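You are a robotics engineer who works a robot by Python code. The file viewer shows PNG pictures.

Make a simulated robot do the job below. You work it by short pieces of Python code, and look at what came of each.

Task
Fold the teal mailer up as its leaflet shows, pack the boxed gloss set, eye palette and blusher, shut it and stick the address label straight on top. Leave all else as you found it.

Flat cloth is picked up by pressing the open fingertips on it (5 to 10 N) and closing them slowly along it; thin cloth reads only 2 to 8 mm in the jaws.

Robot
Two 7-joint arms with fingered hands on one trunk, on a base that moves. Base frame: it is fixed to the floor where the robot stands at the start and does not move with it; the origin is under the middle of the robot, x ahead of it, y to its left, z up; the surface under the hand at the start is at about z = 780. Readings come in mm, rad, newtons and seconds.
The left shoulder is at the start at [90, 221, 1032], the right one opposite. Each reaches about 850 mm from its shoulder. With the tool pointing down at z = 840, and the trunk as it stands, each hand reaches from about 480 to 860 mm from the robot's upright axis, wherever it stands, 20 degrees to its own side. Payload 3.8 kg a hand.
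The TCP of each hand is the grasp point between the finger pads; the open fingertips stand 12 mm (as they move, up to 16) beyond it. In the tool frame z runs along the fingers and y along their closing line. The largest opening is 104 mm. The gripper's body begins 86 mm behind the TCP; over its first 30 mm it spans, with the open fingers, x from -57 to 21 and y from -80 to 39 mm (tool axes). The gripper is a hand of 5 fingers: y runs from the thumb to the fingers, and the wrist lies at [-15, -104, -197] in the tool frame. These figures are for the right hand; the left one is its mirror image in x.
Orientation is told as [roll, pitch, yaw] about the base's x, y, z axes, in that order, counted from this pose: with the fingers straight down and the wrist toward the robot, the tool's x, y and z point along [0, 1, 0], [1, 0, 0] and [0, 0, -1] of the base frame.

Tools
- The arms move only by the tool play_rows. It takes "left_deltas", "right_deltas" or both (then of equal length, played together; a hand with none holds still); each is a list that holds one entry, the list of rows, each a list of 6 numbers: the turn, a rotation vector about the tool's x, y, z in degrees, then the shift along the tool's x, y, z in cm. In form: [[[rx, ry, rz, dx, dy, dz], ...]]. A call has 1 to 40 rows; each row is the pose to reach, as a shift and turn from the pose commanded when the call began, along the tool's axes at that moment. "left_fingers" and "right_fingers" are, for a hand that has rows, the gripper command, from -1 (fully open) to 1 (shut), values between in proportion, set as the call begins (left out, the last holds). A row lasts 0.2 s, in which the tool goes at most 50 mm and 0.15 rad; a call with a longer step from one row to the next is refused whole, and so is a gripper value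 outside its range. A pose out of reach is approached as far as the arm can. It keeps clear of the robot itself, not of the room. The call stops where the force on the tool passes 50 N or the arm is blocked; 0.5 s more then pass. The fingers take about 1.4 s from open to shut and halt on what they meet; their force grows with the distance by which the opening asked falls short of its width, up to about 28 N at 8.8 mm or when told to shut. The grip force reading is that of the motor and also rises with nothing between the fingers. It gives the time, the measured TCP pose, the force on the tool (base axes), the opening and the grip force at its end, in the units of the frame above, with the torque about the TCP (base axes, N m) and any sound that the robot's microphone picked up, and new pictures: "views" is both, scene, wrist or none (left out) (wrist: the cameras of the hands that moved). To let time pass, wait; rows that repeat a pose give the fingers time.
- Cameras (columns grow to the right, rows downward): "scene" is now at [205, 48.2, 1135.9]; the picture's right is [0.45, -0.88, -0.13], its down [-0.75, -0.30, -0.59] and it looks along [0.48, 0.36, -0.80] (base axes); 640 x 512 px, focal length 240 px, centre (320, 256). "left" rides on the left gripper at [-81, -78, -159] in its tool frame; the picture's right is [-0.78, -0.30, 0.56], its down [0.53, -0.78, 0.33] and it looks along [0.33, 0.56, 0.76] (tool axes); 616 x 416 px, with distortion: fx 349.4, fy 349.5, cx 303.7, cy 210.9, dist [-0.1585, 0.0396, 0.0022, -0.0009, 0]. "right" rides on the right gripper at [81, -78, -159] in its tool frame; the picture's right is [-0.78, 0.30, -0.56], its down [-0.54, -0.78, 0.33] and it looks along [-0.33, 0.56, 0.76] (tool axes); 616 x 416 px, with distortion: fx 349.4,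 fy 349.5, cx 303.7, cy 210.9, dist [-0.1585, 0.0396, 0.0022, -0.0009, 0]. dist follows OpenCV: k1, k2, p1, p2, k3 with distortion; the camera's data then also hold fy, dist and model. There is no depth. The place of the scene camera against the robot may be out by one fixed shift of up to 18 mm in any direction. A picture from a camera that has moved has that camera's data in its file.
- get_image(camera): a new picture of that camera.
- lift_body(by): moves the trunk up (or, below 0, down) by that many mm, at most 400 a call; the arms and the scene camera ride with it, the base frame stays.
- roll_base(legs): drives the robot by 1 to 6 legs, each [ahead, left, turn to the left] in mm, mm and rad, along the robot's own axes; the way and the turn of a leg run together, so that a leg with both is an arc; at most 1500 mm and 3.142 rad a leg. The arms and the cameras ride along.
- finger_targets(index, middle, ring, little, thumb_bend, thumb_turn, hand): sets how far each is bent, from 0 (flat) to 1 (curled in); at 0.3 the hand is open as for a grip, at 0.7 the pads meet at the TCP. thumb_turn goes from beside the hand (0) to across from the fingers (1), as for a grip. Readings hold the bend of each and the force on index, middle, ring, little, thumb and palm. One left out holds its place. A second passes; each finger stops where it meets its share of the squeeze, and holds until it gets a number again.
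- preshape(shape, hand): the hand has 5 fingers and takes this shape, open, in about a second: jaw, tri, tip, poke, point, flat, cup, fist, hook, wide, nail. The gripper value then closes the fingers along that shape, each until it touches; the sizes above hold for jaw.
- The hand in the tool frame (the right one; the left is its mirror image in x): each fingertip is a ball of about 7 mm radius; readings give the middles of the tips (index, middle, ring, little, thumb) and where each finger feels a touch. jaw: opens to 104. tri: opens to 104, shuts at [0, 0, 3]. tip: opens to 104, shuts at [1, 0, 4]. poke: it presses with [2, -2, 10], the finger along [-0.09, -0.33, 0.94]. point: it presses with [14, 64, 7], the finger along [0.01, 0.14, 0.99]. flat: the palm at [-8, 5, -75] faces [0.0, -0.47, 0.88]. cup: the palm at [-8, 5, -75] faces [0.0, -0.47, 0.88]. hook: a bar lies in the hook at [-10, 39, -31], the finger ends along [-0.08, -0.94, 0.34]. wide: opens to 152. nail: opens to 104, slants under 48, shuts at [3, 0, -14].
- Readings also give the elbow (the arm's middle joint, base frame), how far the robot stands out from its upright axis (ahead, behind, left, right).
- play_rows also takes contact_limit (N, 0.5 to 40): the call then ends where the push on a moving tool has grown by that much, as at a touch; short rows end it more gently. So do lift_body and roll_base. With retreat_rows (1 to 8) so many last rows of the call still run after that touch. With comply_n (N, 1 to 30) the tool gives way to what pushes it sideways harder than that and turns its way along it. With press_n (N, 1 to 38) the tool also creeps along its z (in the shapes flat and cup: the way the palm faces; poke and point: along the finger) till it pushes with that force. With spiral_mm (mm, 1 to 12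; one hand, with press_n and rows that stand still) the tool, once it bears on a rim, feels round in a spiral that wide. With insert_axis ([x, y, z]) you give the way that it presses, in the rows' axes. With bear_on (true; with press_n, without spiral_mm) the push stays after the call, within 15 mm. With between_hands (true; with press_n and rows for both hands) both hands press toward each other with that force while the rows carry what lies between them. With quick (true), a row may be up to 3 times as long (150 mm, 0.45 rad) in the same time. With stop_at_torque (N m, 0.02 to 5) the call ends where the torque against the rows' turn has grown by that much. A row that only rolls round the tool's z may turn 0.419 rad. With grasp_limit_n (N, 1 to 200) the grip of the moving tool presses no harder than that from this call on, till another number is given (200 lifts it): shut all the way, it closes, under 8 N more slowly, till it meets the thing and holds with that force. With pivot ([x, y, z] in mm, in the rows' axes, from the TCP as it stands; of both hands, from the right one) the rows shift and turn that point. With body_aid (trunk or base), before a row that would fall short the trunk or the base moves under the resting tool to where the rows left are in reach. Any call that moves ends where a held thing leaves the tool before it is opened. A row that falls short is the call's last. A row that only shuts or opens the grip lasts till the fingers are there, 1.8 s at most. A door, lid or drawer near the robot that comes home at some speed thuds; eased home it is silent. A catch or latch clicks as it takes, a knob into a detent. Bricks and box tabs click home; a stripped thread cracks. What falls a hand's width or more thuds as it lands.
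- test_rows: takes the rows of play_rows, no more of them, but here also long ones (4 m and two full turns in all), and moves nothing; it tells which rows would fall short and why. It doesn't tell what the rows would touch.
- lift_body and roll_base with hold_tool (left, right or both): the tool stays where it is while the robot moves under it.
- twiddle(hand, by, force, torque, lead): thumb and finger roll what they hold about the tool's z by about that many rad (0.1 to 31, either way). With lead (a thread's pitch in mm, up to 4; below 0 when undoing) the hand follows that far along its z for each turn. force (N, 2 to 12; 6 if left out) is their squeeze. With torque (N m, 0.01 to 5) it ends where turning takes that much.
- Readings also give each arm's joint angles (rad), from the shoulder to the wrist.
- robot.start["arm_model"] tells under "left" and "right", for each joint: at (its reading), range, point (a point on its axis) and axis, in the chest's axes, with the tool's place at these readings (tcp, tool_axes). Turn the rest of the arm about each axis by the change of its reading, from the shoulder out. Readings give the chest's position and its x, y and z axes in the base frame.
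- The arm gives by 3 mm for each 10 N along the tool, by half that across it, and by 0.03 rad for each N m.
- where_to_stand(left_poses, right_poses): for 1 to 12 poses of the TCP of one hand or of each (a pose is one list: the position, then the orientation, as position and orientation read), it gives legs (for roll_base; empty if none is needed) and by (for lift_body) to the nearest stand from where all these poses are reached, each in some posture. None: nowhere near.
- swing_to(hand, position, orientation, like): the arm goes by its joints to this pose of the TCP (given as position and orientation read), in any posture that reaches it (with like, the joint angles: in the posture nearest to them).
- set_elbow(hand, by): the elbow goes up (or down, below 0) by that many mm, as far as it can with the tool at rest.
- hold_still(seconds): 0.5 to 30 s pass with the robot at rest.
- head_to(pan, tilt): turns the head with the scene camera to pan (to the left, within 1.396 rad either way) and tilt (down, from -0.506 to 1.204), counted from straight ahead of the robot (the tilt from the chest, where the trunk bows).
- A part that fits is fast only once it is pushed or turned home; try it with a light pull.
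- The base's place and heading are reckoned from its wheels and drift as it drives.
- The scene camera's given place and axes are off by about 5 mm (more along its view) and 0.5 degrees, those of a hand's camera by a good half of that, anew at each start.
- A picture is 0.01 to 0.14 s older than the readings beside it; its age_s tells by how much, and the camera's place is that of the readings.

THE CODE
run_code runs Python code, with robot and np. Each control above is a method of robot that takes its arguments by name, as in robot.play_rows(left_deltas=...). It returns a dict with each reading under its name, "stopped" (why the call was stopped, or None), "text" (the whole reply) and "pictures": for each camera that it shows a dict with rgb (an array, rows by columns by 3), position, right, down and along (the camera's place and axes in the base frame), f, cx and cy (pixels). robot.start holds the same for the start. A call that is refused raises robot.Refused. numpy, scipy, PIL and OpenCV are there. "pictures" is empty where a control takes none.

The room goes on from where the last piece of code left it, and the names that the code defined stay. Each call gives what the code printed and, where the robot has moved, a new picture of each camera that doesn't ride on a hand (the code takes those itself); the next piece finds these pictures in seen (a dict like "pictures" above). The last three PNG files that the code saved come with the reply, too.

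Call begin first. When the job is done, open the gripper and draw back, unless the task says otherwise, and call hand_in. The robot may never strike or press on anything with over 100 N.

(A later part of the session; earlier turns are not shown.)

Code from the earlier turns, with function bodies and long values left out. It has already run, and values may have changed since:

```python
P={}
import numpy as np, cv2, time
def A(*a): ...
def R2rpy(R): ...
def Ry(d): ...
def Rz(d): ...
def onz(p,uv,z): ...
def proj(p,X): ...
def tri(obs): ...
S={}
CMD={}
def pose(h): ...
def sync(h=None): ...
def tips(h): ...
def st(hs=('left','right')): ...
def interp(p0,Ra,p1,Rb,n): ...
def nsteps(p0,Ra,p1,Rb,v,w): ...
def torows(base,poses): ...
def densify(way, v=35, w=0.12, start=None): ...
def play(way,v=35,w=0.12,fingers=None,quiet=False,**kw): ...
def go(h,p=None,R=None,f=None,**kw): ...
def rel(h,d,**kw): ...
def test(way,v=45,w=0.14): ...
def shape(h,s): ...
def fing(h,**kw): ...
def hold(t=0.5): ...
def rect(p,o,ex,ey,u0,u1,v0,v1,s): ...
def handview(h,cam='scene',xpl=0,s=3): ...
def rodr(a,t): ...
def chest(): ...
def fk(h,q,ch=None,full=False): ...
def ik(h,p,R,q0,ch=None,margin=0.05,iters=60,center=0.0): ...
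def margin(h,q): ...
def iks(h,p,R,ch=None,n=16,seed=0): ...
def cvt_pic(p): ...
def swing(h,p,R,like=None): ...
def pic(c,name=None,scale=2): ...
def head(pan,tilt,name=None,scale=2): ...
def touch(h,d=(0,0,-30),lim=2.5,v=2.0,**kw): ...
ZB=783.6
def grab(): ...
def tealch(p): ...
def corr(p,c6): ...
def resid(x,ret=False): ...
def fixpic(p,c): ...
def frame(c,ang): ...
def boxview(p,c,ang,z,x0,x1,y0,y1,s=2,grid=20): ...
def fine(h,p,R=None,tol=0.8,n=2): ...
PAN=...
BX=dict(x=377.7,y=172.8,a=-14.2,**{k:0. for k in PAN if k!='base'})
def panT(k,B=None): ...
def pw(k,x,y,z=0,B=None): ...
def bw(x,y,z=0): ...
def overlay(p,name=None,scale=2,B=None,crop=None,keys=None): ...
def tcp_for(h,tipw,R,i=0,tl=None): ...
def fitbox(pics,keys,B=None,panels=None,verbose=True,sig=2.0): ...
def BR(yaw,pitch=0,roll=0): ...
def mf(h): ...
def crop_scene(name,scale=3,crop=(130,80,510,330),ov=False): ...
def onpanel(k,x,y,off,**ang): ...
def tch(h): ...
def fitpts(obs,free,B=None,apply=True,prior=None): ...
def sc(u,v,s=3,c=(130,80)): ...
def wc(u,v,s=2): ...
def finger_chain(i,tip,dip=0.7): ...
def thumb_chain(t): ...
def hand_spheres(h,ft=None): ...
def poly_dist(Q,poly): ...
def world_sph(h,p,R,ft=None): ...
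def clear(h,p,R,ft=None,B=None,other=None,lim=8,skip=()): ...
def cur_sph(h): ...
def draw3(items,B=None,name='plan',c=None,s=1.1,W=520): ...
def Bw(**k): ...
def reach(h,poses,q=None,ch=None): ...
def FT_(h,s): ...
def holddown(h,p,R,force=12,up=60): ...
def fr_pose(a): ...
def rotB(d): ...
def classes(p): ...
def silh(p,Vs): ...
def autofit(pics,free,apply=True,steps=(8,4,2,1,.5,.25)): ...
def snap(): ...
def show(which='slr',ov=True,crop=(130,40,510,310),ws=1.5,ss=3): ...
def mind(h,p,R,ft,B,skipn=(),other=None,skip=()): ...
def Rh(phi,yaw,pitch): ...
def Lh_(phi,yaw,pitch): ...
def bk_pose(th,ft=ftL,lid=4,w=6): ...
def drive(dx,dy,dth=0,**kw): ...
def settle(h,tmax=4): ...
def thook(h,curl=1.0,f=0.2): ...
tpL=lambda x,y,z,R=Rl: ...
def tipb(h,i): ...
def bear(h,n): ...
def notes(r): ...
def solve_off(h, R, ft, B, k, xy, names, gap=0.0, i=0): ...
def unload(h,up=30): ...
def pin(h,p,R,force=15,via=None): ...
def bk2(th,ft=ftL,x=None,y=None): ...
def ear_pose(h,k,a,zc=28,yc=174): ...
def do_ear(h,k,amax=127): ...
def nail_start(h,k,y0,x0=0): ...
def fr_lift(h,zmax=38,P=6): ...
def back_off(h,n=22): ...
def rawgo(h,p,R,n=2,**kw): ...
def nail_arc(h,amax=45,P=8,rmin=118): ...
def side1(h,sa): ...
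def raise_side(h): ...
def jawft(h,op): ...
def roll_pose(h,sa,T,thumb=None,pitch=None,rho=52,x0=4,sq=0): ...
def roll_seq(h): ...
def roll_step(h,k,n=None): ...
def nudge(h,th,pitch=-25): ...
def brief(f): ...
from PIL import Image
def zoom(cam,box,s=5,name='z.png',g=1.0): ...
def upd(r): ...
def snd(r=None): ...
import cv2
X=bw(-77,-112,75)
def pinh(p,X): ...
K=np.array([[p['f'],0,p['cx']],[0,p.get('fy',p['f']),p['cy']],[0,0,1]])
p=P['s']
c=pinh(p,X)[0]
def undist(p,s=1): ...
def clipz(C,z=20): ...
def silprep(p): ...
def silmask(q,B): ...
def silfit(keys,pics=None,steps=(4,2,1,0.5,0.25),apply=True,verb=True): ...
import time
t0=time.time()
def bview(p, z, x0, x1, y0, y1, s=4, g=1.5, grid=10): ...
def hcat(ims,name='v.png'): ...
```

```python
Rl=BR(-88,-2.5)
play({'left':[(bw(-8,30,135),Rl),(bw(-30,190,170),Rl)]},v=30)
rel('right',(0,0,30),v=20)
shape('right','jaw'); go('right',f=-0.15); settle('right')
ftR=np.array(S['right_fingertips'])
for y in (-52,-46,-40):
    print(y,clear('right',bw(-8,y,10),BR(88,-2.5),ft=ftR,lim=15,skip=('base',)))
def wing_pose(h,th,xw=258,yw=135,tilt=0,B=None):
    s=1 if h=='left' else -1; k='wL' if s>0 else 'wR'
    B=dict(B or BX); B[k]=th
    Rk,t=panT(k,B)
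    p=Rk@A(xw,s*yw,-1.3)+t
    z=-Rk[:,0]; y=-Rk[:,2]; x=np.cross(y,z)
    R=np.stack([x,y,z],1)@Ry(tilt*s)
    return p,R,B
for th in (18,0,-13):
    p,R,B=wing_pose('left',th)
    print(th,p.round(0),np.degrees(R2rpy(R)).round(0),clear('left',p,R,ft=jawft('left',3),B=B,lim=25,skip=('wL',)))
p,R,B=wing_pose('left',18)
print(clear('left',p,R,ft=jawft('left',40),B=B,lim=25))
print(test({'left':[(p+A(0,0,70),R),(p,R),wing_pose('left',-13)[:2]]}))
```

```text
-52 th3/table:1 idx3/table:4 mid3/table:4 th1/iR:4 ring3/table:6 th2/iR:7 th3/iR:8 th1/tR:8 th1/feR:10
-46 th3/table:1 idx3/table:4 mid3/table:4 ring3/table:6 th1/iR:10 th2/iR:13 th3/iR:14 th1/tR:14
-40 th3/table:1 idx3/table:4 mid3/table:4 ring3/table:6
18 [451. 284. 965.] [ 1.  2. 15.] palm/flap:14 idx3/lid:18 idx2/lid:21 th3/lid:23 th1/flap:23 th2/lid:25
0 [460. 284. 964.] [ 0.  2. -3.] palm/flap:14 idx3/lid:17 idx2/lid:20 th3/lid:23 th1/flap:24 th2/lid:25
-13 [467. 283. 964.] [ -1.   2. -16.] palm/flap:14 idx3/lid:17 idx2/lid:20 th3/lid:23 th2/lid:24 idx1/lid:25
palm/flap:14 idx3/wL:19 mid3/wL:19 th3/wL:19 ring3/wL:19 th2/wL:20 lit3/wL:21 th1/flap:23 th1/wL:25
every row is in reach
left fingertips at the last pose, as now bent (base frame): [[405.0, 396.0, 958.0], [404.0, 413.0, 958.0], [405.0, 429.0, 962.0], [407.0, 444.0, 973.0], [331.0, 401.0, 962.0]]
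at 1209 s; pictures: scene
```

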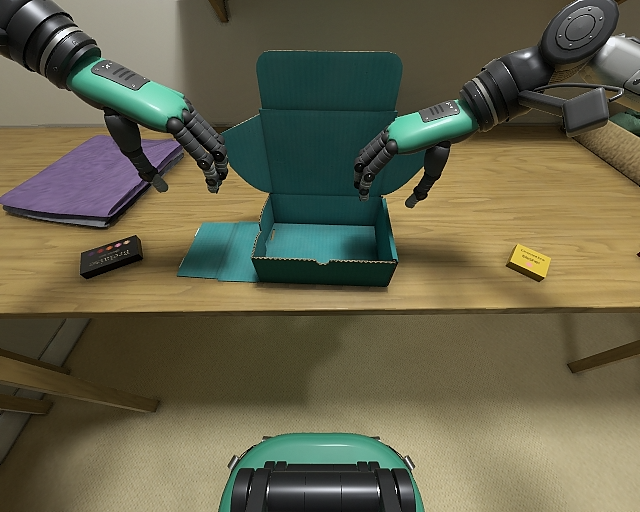

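```python
Rr=BR(88,-2.5)
play({'right':[(bw(-8,-46,125),Rr)]},v=30)
pin('right',bw(-8,-46,10),Rr,15)
p,R,B=wing_pose('left',18)
play({'left':[(bw(-20,200,250),BR(-40,0)),(p+A(-10,15,70),R),(p+A(0,0,62),R)]},v=35,fingers={'left':1-44/52})
settle('left'); st()
snap(); 
silfit(['x','y','a'],[P['s']],steps=(1,0.5))
autofit([P['s'],P['wl'],P['wr']],['lid','wL'],steps=(2,1,0.5))
show('slr')
```

```text
!! right off by 3.7 mm 0.000 rad
right bears [ 0.1 -0.5 13.6] [0.0, 0.0, 0.0, 0.0, 14.3, 0.1]
L p [ 451.8  282.2 1024.8] rpy [ 0.7  2.4 15.1] F [-0.4  0.1 -0.1] op 43.5 ff [0.0, 0.1, 0.0, 0.0, 0.0, 0.1] q [2.04, 0.61, -1.25, 1.66, 1.16, -1.81, 1.18] elb [ 198.8  524.6 1089.6]
R p [355.3 109.2 794.5] rpy [-0.2 -1.5 85.3] F [-0.3 -1.5 15.7] op 60.3 ff [0.1, 0.1, 0.0, 0.0, 15.6, 0.0] q [1.67, 0.84, -1.48, 1.85, 1.81, -0.98, -0.61] elb [ 156.9 -261.1  999.8]
silfit {'x': 366.0, 'y': 152.8, 'a': -2.7} gain 69
fit {'lid': 1.7, 'wL': 17.2} gain 1397
at 1220 s; pictures: scene, s.png, w.png
```

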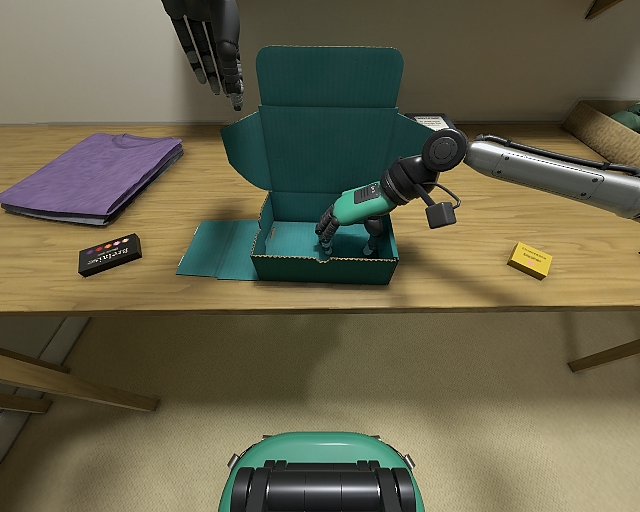

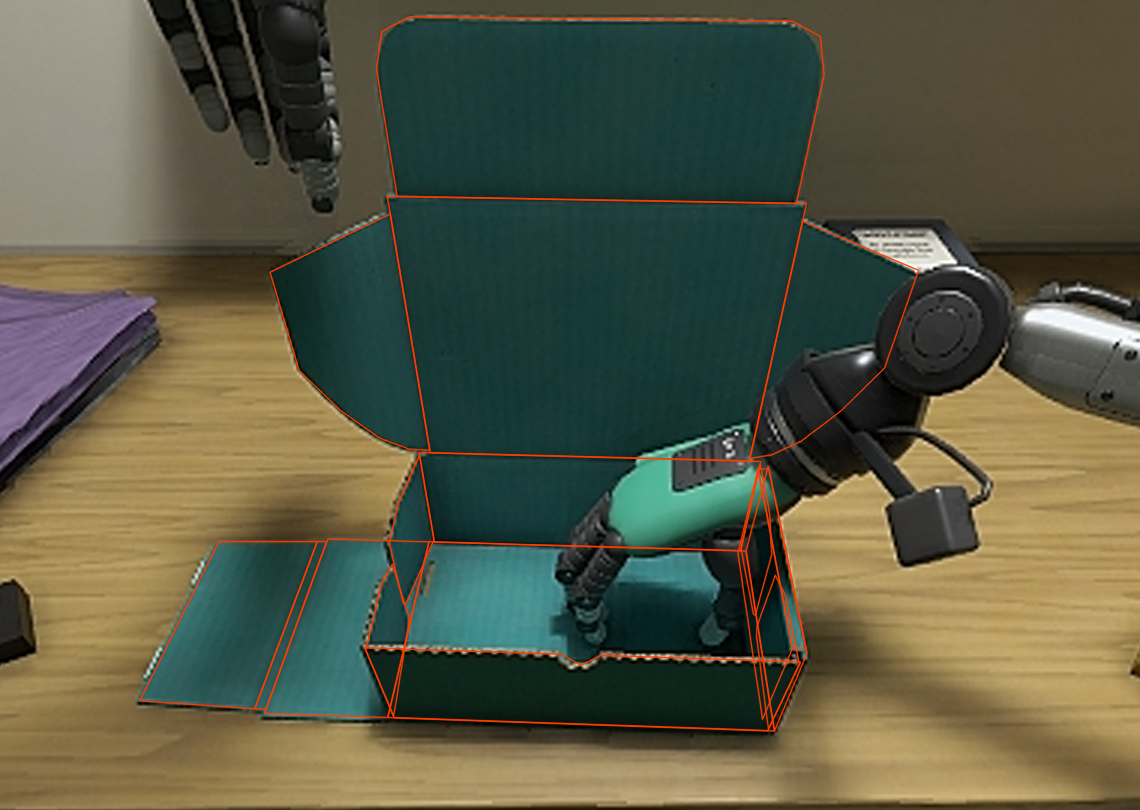

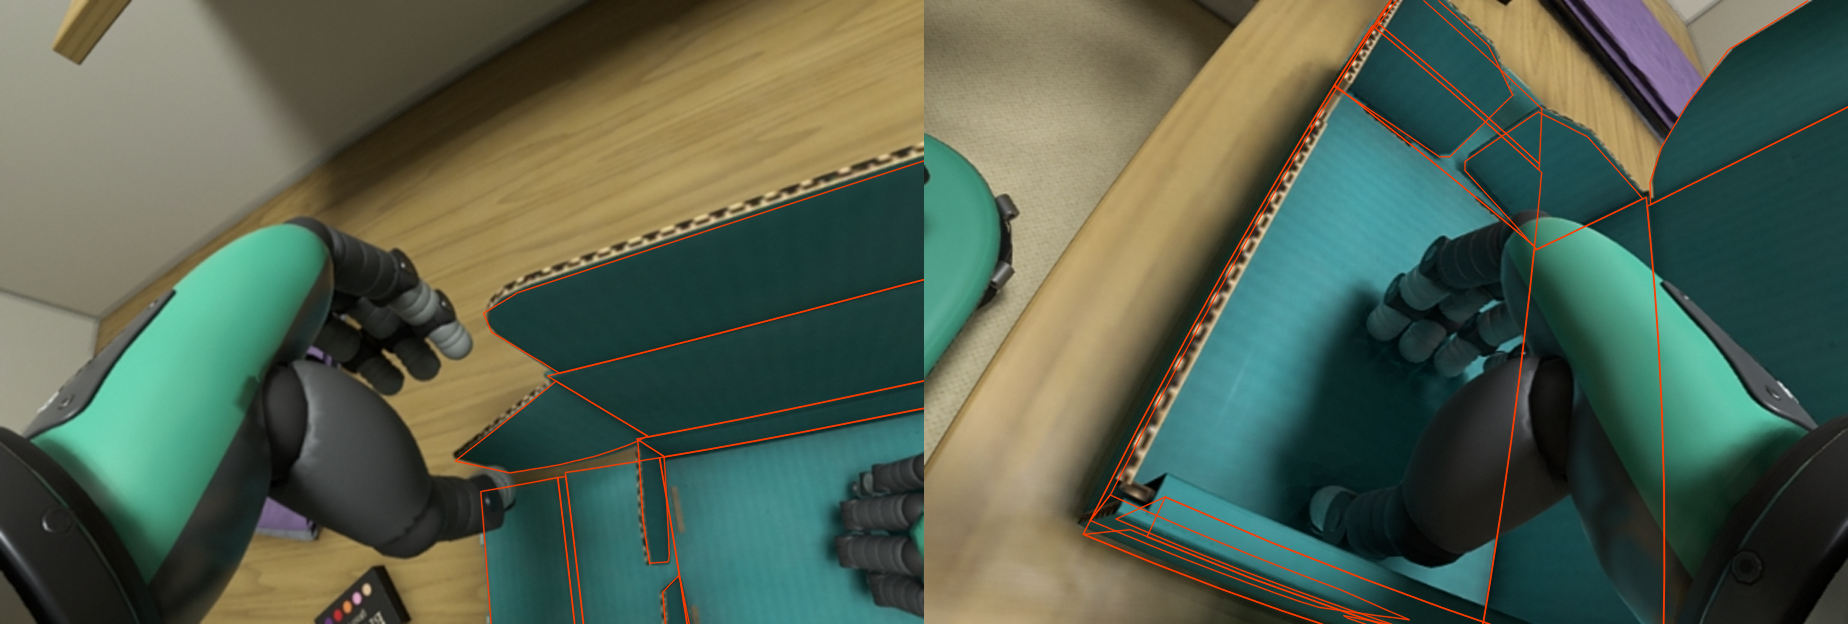

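```python
p,R,B=wing_pose('left',17)
go('left',p,R,v=15); fine('left',p,R)
print(mf('left'),S['left_finger forces'])
go('left',f=1-14/52); settle('left'); print(S['left_finger forces'],mf('left'))
go('left',f=1); settle('left'); print(S['left_opening'],S['left_finger forces'],mf('left'),S['left_ft_torque'])
for th in (10,3,-4,-10,-14):
    p,R,B=wing_pose('left',th)
    go('left',p,R,v=5,w=0.04)
    print(th,S['left_opening'],S['left_finger forces'],mf('left'),S['left_ft_torque'],mf('right'))
snap(); BX['wL']=-12
autofit([P['s'],P['wl'],P['wr']],['lid','wL'],steps=(2,1,0.5))
show('slr')
```

```text
[ 0.2  0.2 -0.1] [0.0, 0.1, 0.0, 0.0, 0.0, 0.1]
[0.0, 0.0, 0.0, 0.2, 0.0, 0.1] [-0.2 -0.2 -0. ]
0.1 [16.8, 7.0, 2.8, 0.0, 25.7, 0.0] [0.5 0.9 0.3] [ 0.  -0.  -0.1]
10 0.1 [17.6, 6.7, 2.3, 0.1, 25.7, 0.0] [0.  1.9 0.1] [ 0. -0.  0.] [-0.6 -0.5 15.3]
3 0.1 [17.2, 7.1, 2.5, 0.0, 26.6, 0.0] [-0.3  1.   0.1] [-0. -0.  0.] [-0.1 -0.9 14.7]
-4 0.1 [16.9, 6.7, 1.7, 0.0, 25.4, 0.1] [ 0.1  1.3 -0.3] [-0.  -0.   0.1] [-0.  -0.9 15. ]
-10 0.1 [18.3, 6.8, 1.6, 0.0, 26.4, 0.1] [ 0.7  2.3 -0.1] [-0.  -0.   0.1] [-0.1 -1.1 14.9]
-14 0.1 [18.8, 8.0, 2.1, 0.0, 28.7, 0.0] [0.7 2.3 0.1] [ 0.  -0.   0.1] [ 0.2 -1.9 15.2]
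fit {'lid': -1.3, 'wL': -4.5} gain 3478
at 1240 s; pictures: scene, s.png, w.png
```

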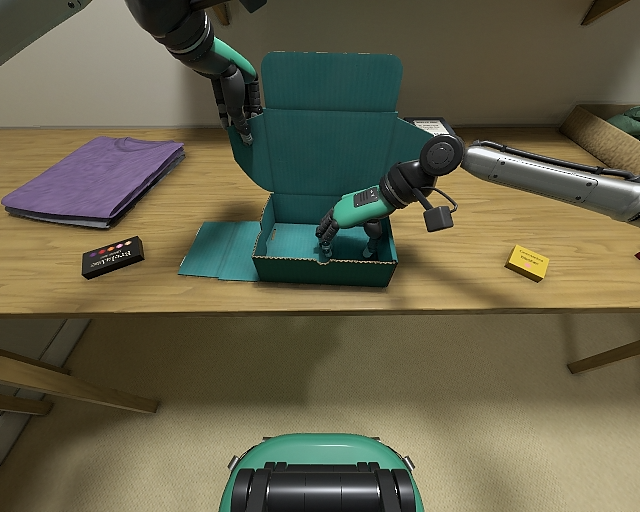

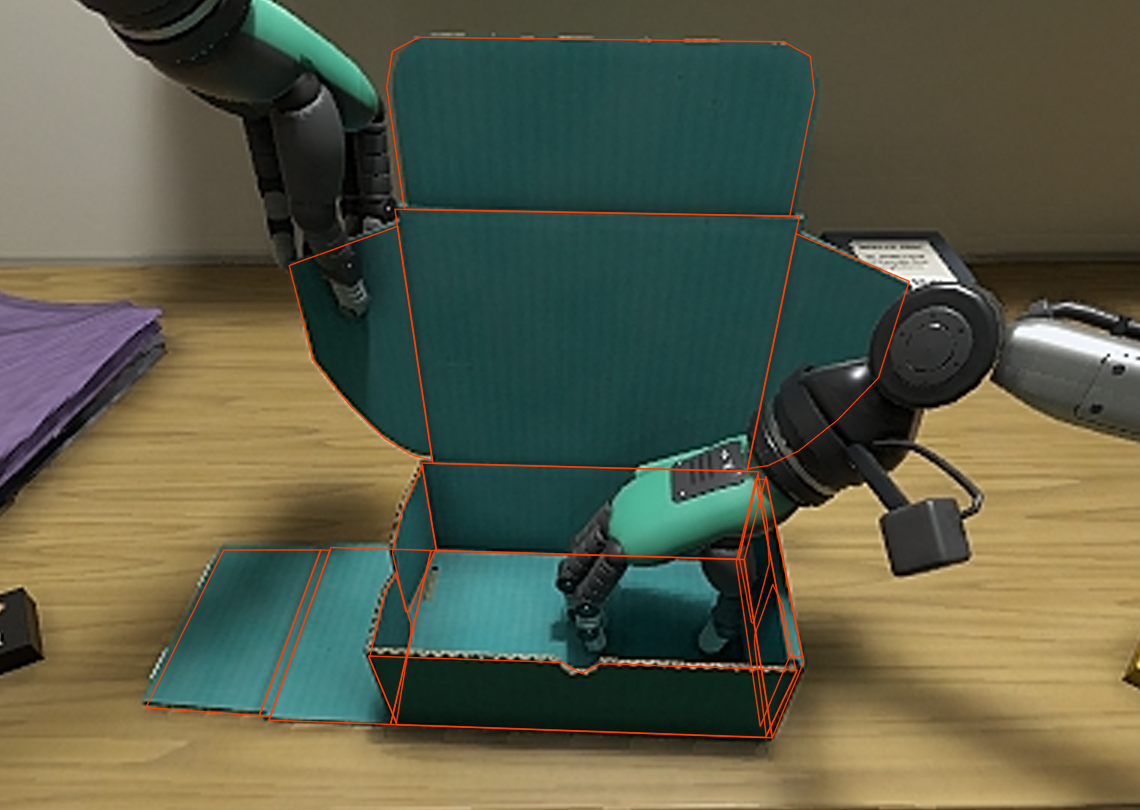

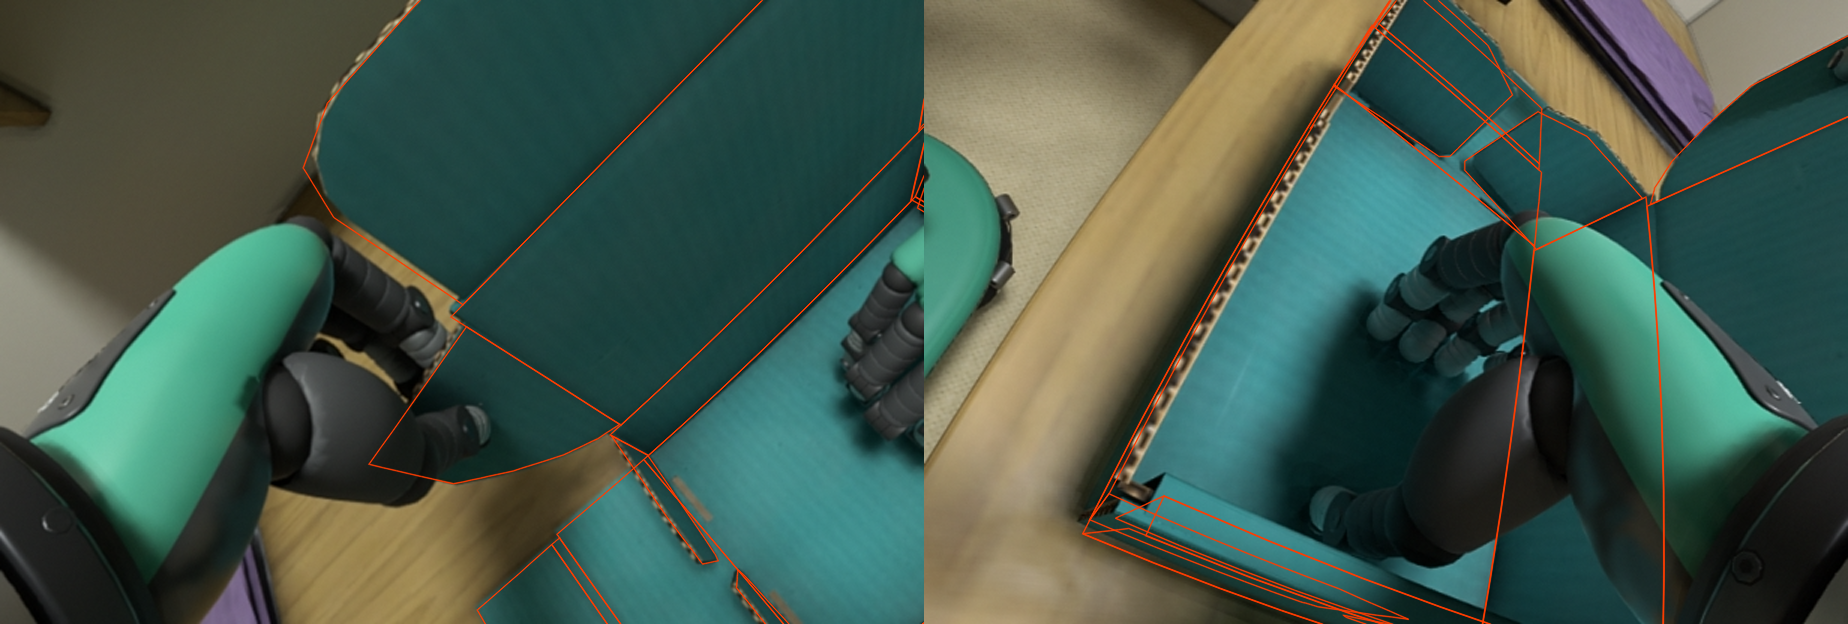

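```python
p0,R0_=CMD['left']
B0=Bw(lid=1.7)
for th,pth in ((-19,-14),(-25,-16)):
    p,_,_=wing_pose('left',pth,B=B0); _,R,_=wing_pose('left',th,B=B0)
    go('left',p,R,v=5,w=0.04)
    print(th,S['left_finger forces'],mf('left'),S['left_ft_torque'],mf('right'))
snap(); autofit([P['s'],P['wl'],P['wr']],['lid','wL'],steps=(2,1,0.5))
p,R,_=wing_pose('left',0,B=B0)
go('left',p,R,v=5,w=0.05)
go('left',f=1-44/52); settle('left')
go('left',p+A(0,0,62),R,v=20)
snap(); BX['wL']=2; autofit([P['s'],P['wl'],P['wr']],['lid','wL','back'],steps=(2,1,0.5))
show('slr')
```

```text
-19 [17.9, 7.4, 2.3, 0.0, 27.6, 0.0] [0.5 2.2 0.1] [-0.  -0.   0.1] [ 0.  -1.6 15. ]
-25 [17.9, 7.4, 2.1, 0.0, 27.5, 0.0] [0.3 1.7 0. ] [-0.  -0.   0.1] [ 0.6 -1.8 15. ]
fit {'lid': 0.7, 'wL': -13.0} gain 2948
fit {'lid': 0.2, 'wL': 1.5, 'back': 85.5} gain 1478
at 1250 s; pictures: scene, s.png, w.png
```

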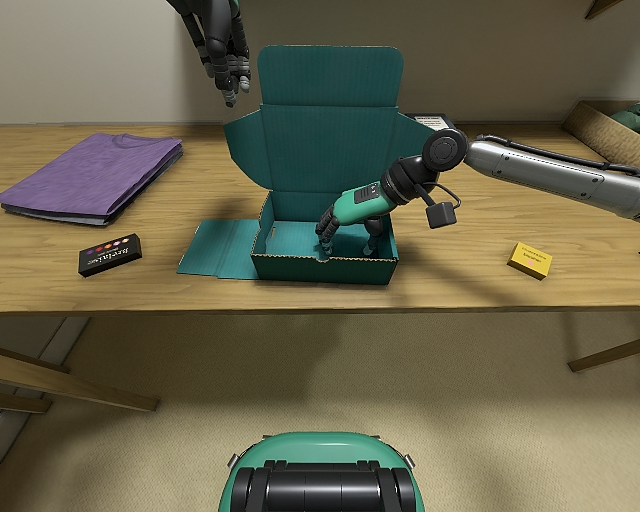

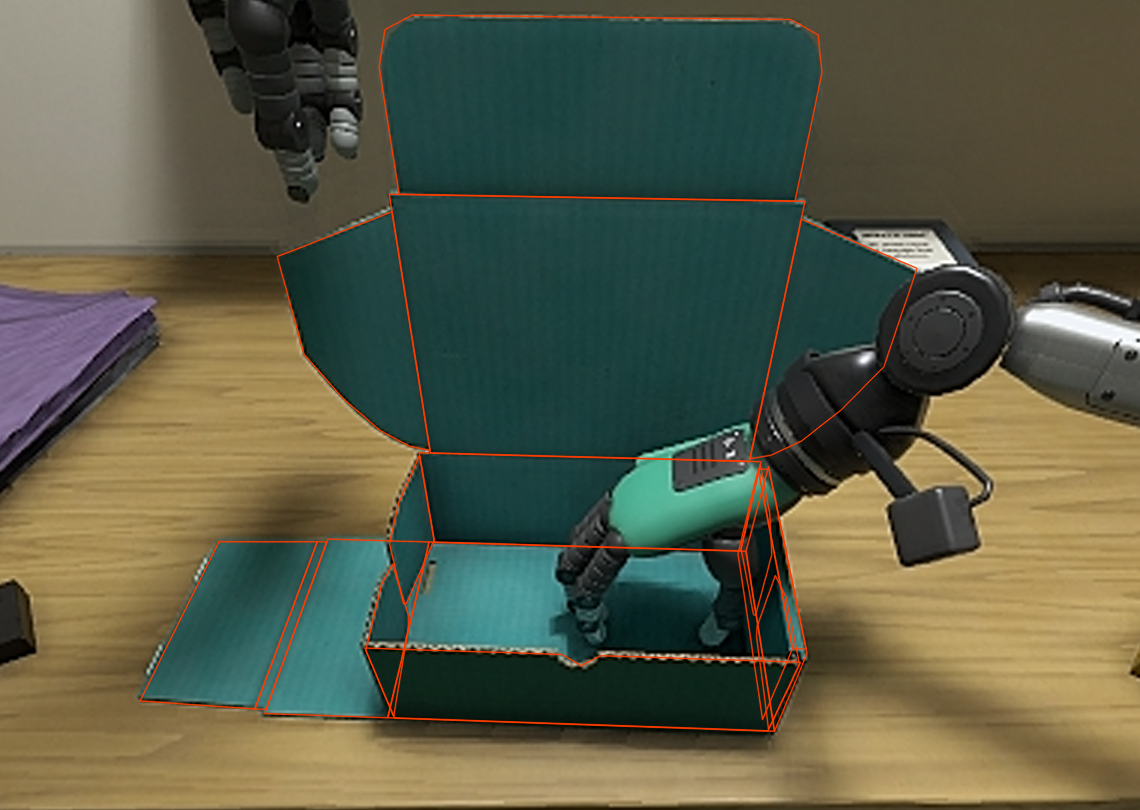

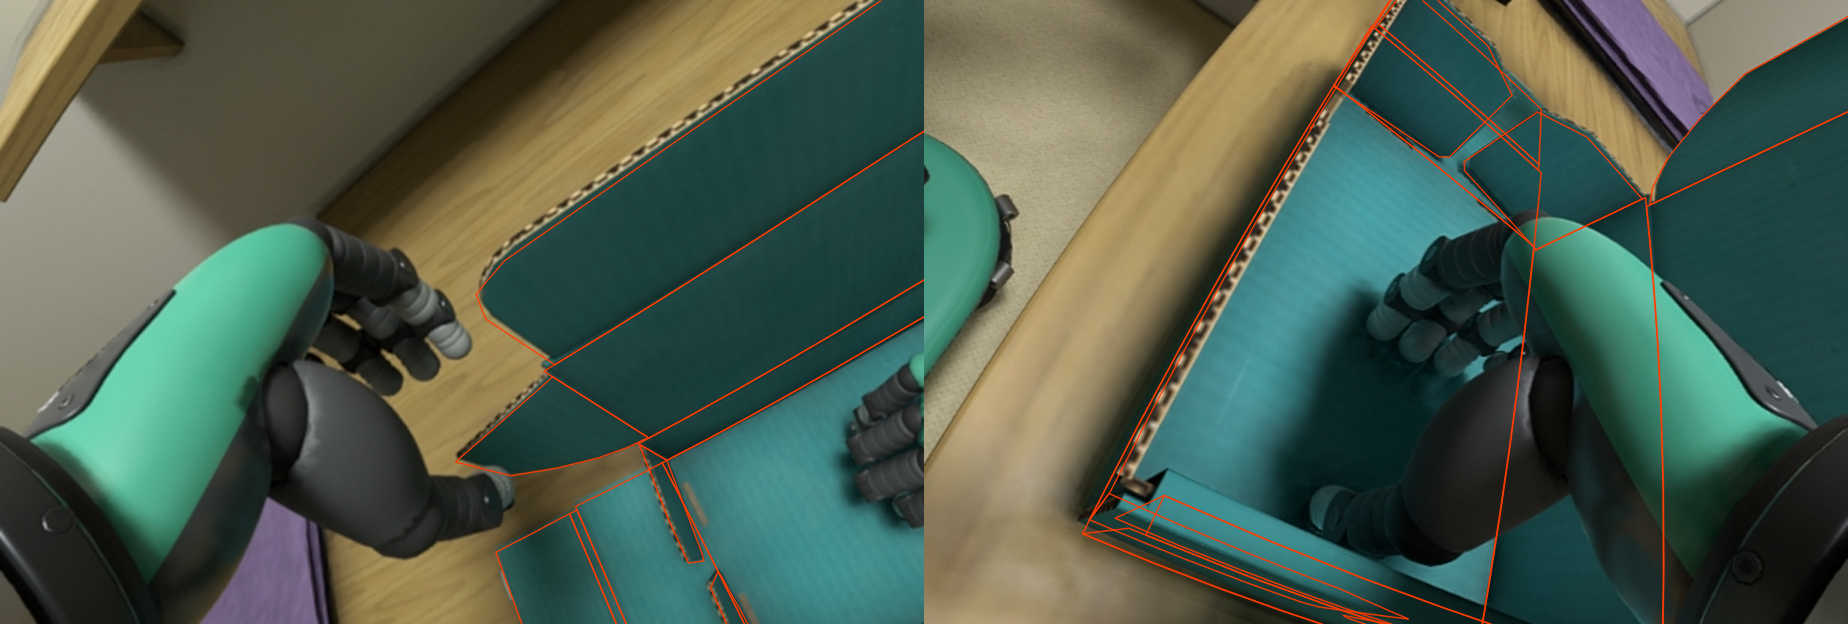

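```python
print(S['right_finger forces'],tch('right'))
zoom('wr',(90,280,330,416),5,'z1.png',1.6)
zoom('s',(345,180,415,300),9,'z3.png',1.8)
```

```text
[0.0, 0.0, 0.0, 0.0, 14.8, 0.0] [None, None, None, None, [4.0, -42.0, 10.9]]
at 1250 s; pictures: z1.png, z3.png
```

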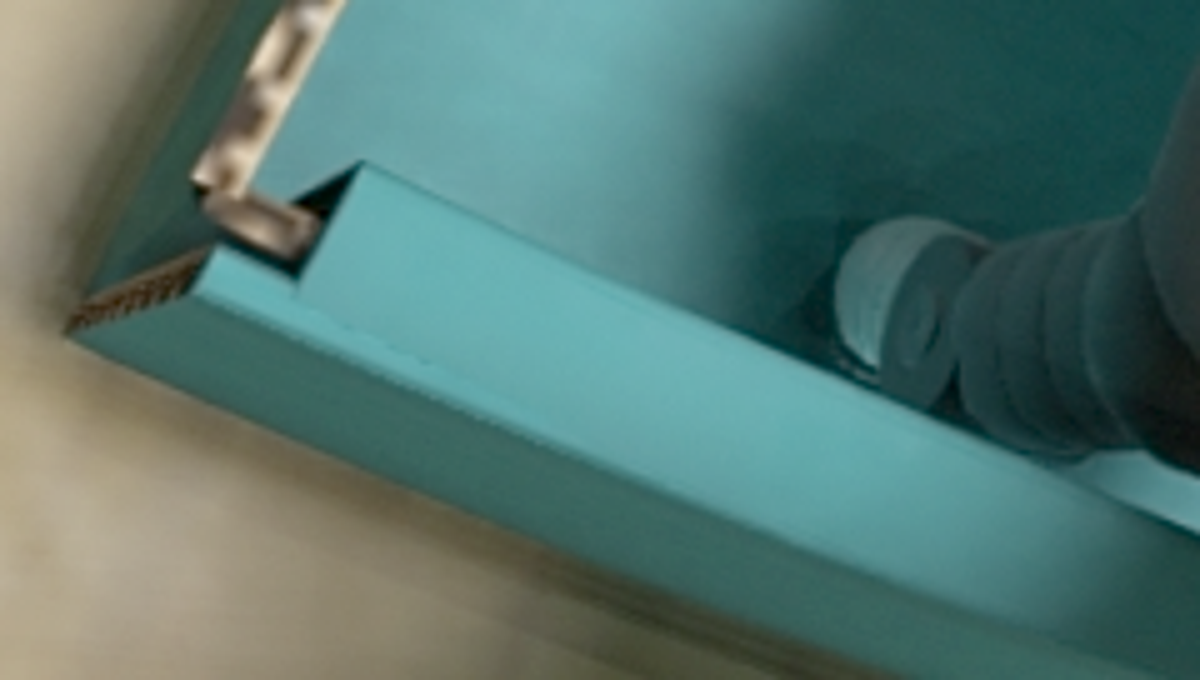

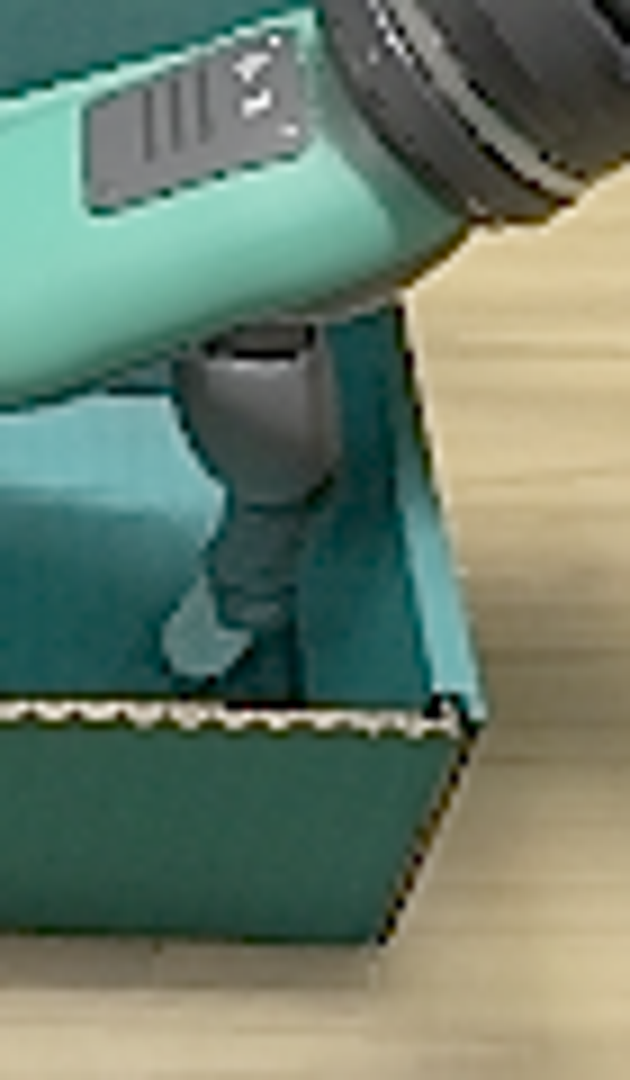

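```python
play({'left':[(bw(0,200,255),BR(-35,0)),(bw(-20,200,170),BR(-88,-2.5)),(bw(-30,170,120),BR(-88,-2.5))]},v=35)
st(); snap(); show('sl',ov=False)
zoom('wl',(200,40,450,240),5,'z2.png',1.8)
```

```text
L p [343.9 324.3 903.2] rpy [ -0.1  -2.4 -90.4] F [-0.   0.3  0.4] op 42.1 ff [0.0, 0.0, 0.0, 0.0, 0.1, 0.0] q [1.5, 1.07, -0.98, 1.86, 1.99, -1.41, -0.8] elb [111.7 623.8 998.5]
R p [355.4 108.6 795.1] rpy [-0.3 -1.7 85.5] F [ 2.4 -1.1 13.8] op 60.3 ff [0.0, 0.0, 0.0, 0.0, 13.1, 0.0] q [1.66, 0.84, -1.49, 1.84, 1.81, -0.97, -0.62] elb [ 155.6 -257.5  999.1]
at 1254 s; pictures: scene, s.png, w.png, z2.png
```

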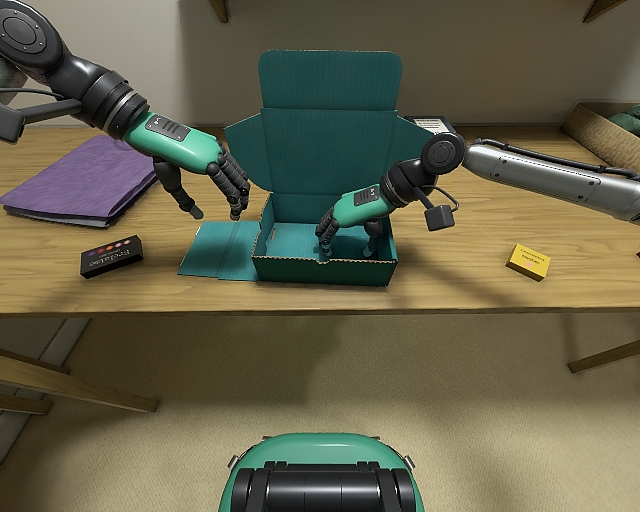

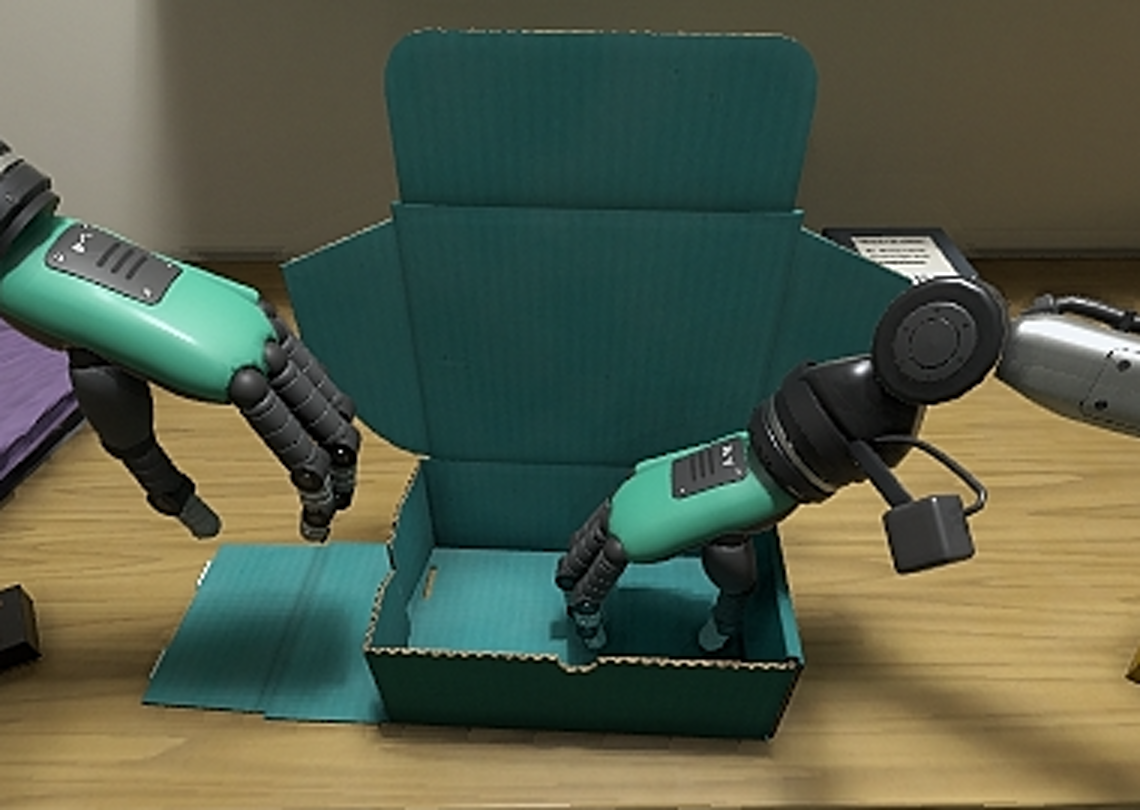

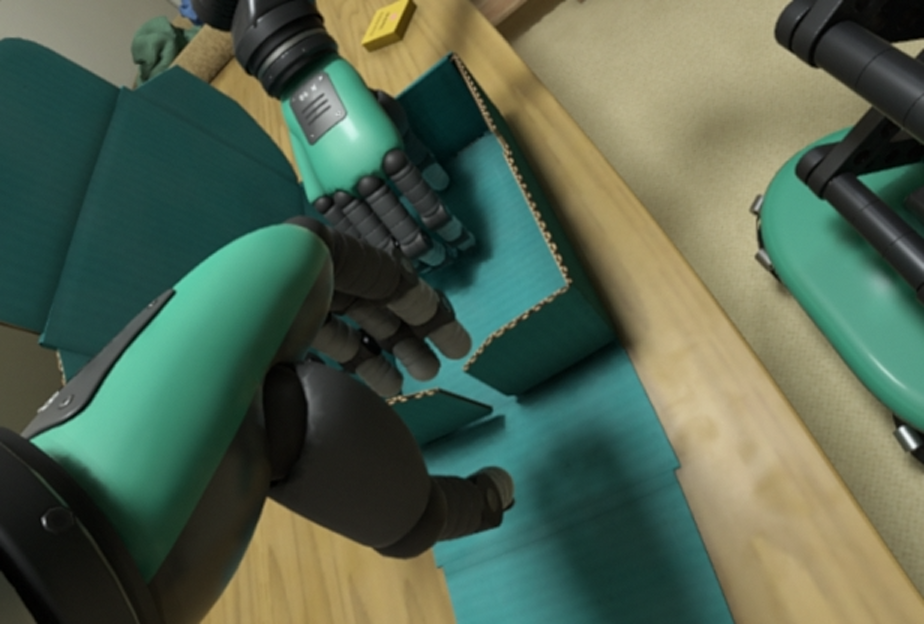

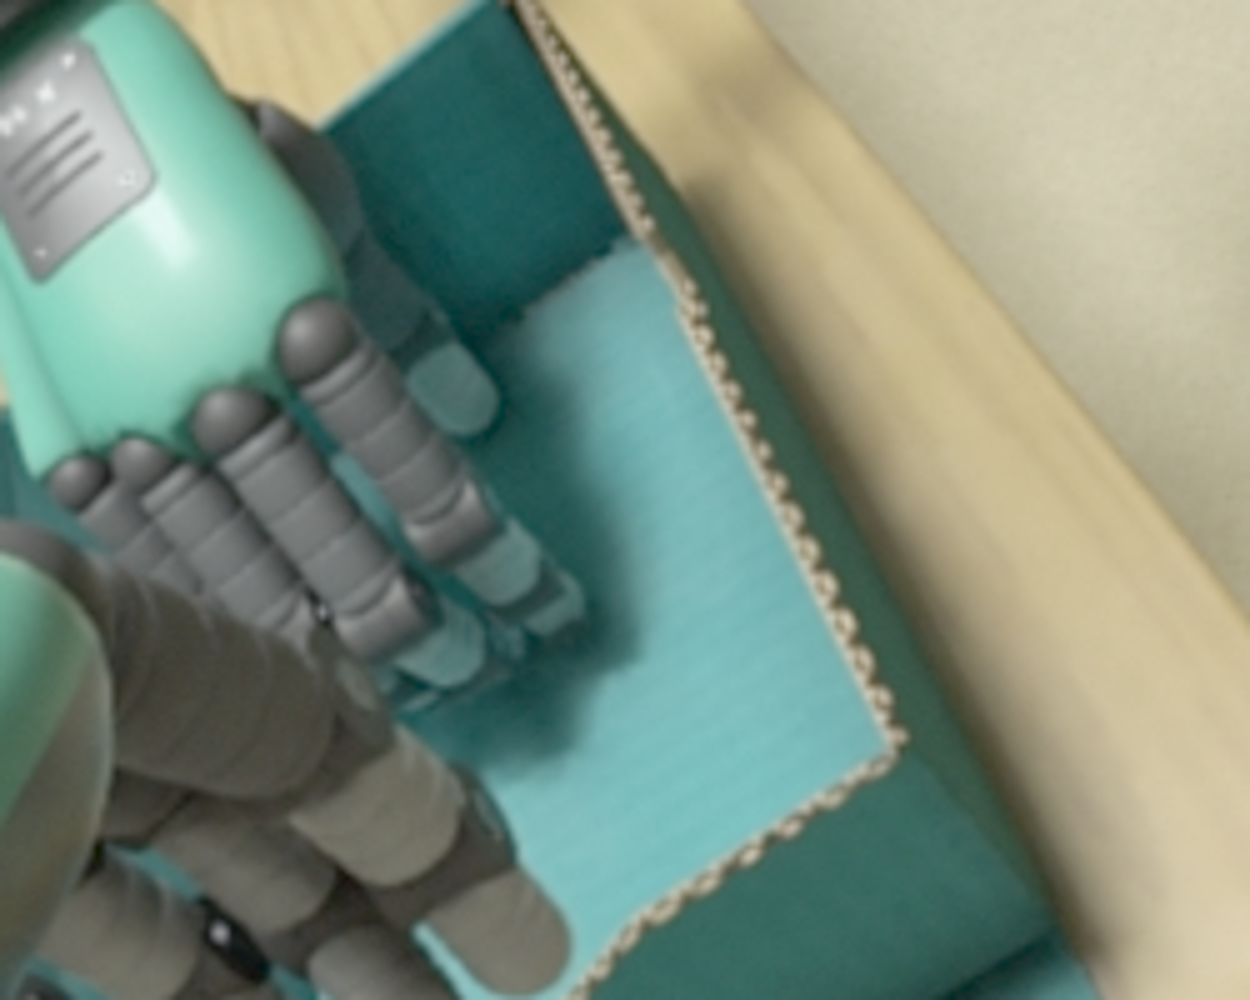

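```python
silfit(['x','y','a'],[P['s']],steps=(1,0.5))
go('left',bw(-5,240,110),BR(-90,0),v=35)
thook('left')
nail_start('left','iL',271.5)
bear('right',20)
st(); snap(); show('sl',ov=True)
```

```text
silfit {'x': 366.5, 'y': 153.3, 'a': -3.1} gain 400
[[-4.7, -6.6, -57.4], [10.3, -7.7, -57.2], [25.1, -10.2, -62.3], [36.3, -9.2, -66.5], [-1.2, -29.5, -15.2]]
[-0.2 -0.3  1.2] [None, None, None, None, [1.5, -23.2, -7.3]] [ -1.6 289.4   6.5]
right bears [-0.1 -1.2 19.6] [0.0, 0.1, 0.0, 0.0, 19.2, 0.1]
L p [380.3 415.3 770.8] rpy [ -0.1   8.3 -92.8] F [-0.5  0.3  1.9] op 33.2 ff [0.0, 0.1, 0.0, 0.1, 1.0, 0.0] q [1.36, 1.08, -1.12, 1.64, 1.8, -1.39, -1.14] elb [100.5 625.3 973.8]
R p [356.1 108.6 794.9] rpy [-0.2 -1.2 85.4] F [ 0.5 -1.3 19.9] op 60.5 ff [0.0, 0.1, 0.0, 0.0, 19.2, 0.1] q [1.66, 0.84, -1.49, 1.84, 1.8, -0.97, -0.62] elb [ 156.  -260.2 1003.4]
at 1269 s; pictures: scene, s.png, w.png
```

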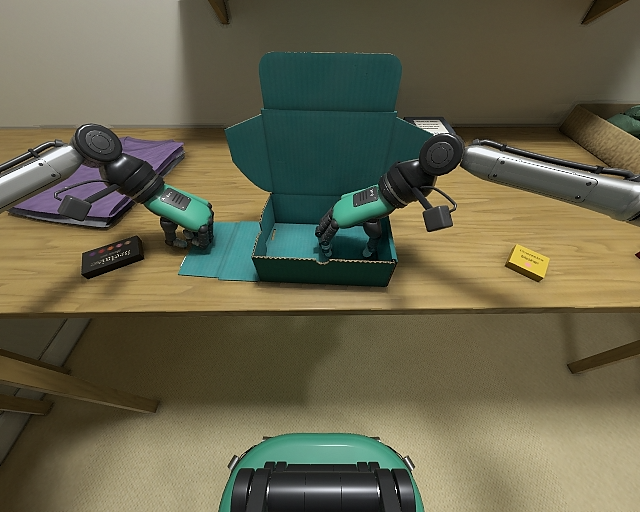

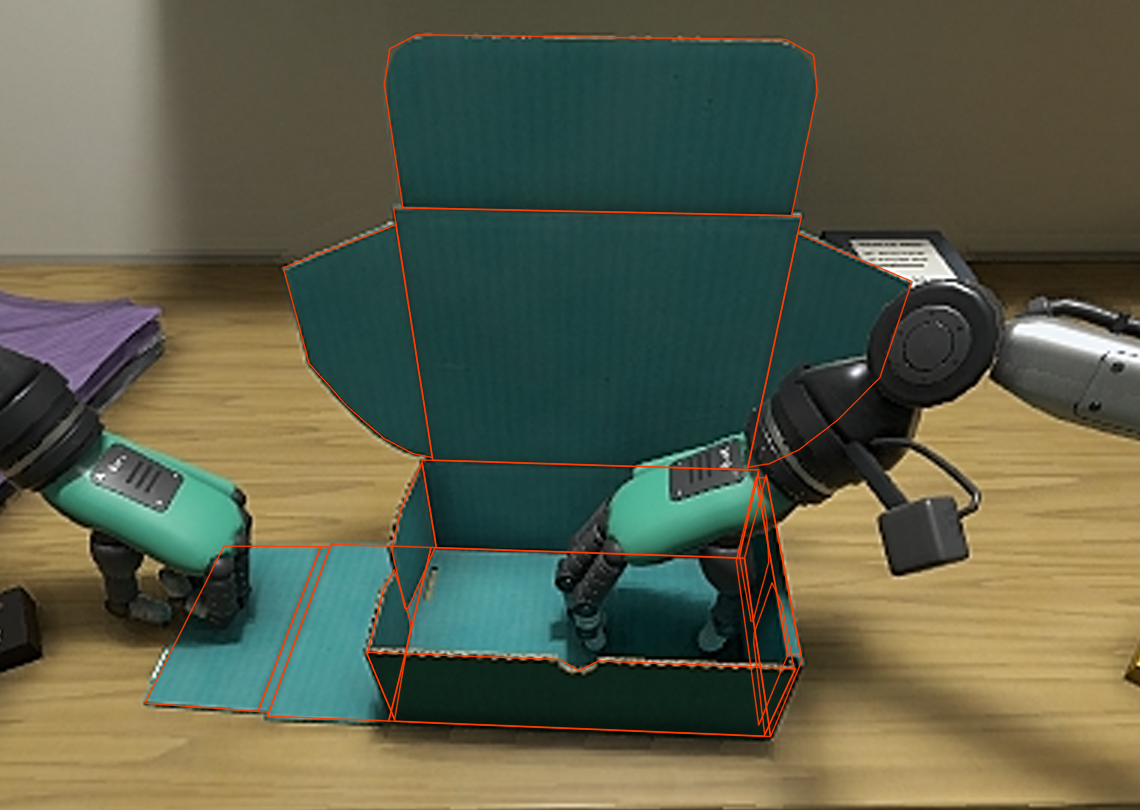

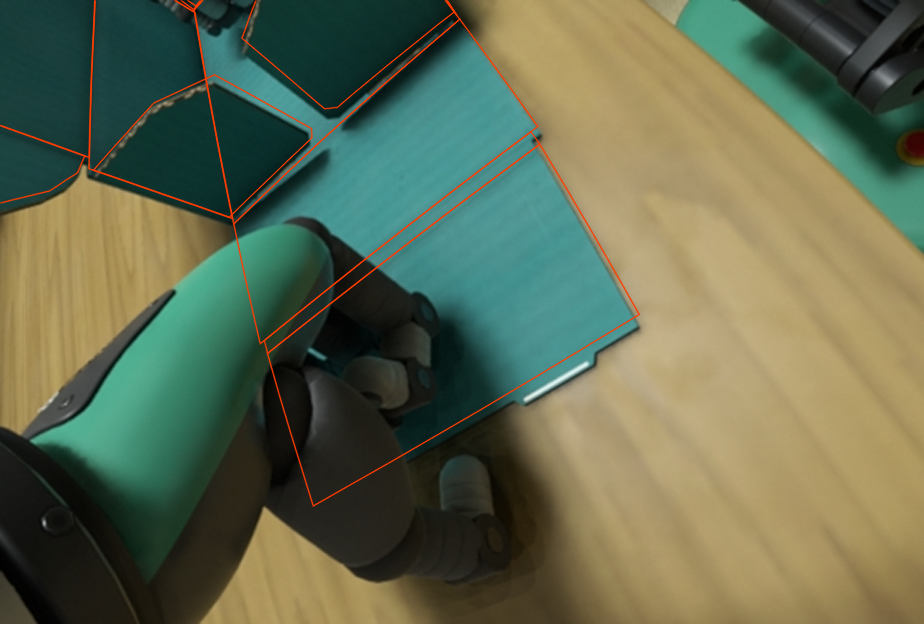

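```python
nail_arc('left')
st(); snap(); show('sl',ov=False)
```

```text
butt [2.  9.8 5.2] [ -1.3 275.    5.8]
0 148 [1.  7.1 0.8] [ -0.9 274.9   7.5]
4 148 [1.3 7.6 0.2] [ -0.9 274.7  16. ]
10 145 [1.5 8.7 1.5] [ -2.3 271.1  29.7]
16 143 [0.4 8.1 2.9] [ -1.4 264.9  44.7]
22 139 [0.4 6.2 3. ] [ -1.  254.4  60.6]
28 133 [-0.4  4.4  3.6] [ -1.2 242.8  71. ]
31 127 [0.1 4.8 6.8] [ -0.3 231.2  74.7]
36 122 [0.7 2.  3.4] [ -1.3 221.4  79.1]
end 38 117 [-0.5  2.1  3. ]
L p [377.7 342.3 842.9] rpy [ -0.1  16.6 -92.9] F [-1.1  1.7  3.7] op 33.9 ff [0.0, 0.1, 0.0, 0.0, 3.5, 0.1] q [1.55, 0.9, -1.13, 1.74, 1.68, -1.55, -0.8] elb [147.6 594.4 991. ]
R p [355.4 109.3 795.2] rpy [-0.5 -1.4 85.3] F [ 0.7 -1.4 19.4] op 60.9 ff [0.0, 0.0, 0.1, 0.1, 19.2, 0.1] q [1.66, 0.84, -1.48, 1.84, 1.8, -0.98, -0.62] elb [ 157.8 -259.  1001. ]
at 1314 s; pictures: scene, s.png, w.png
```

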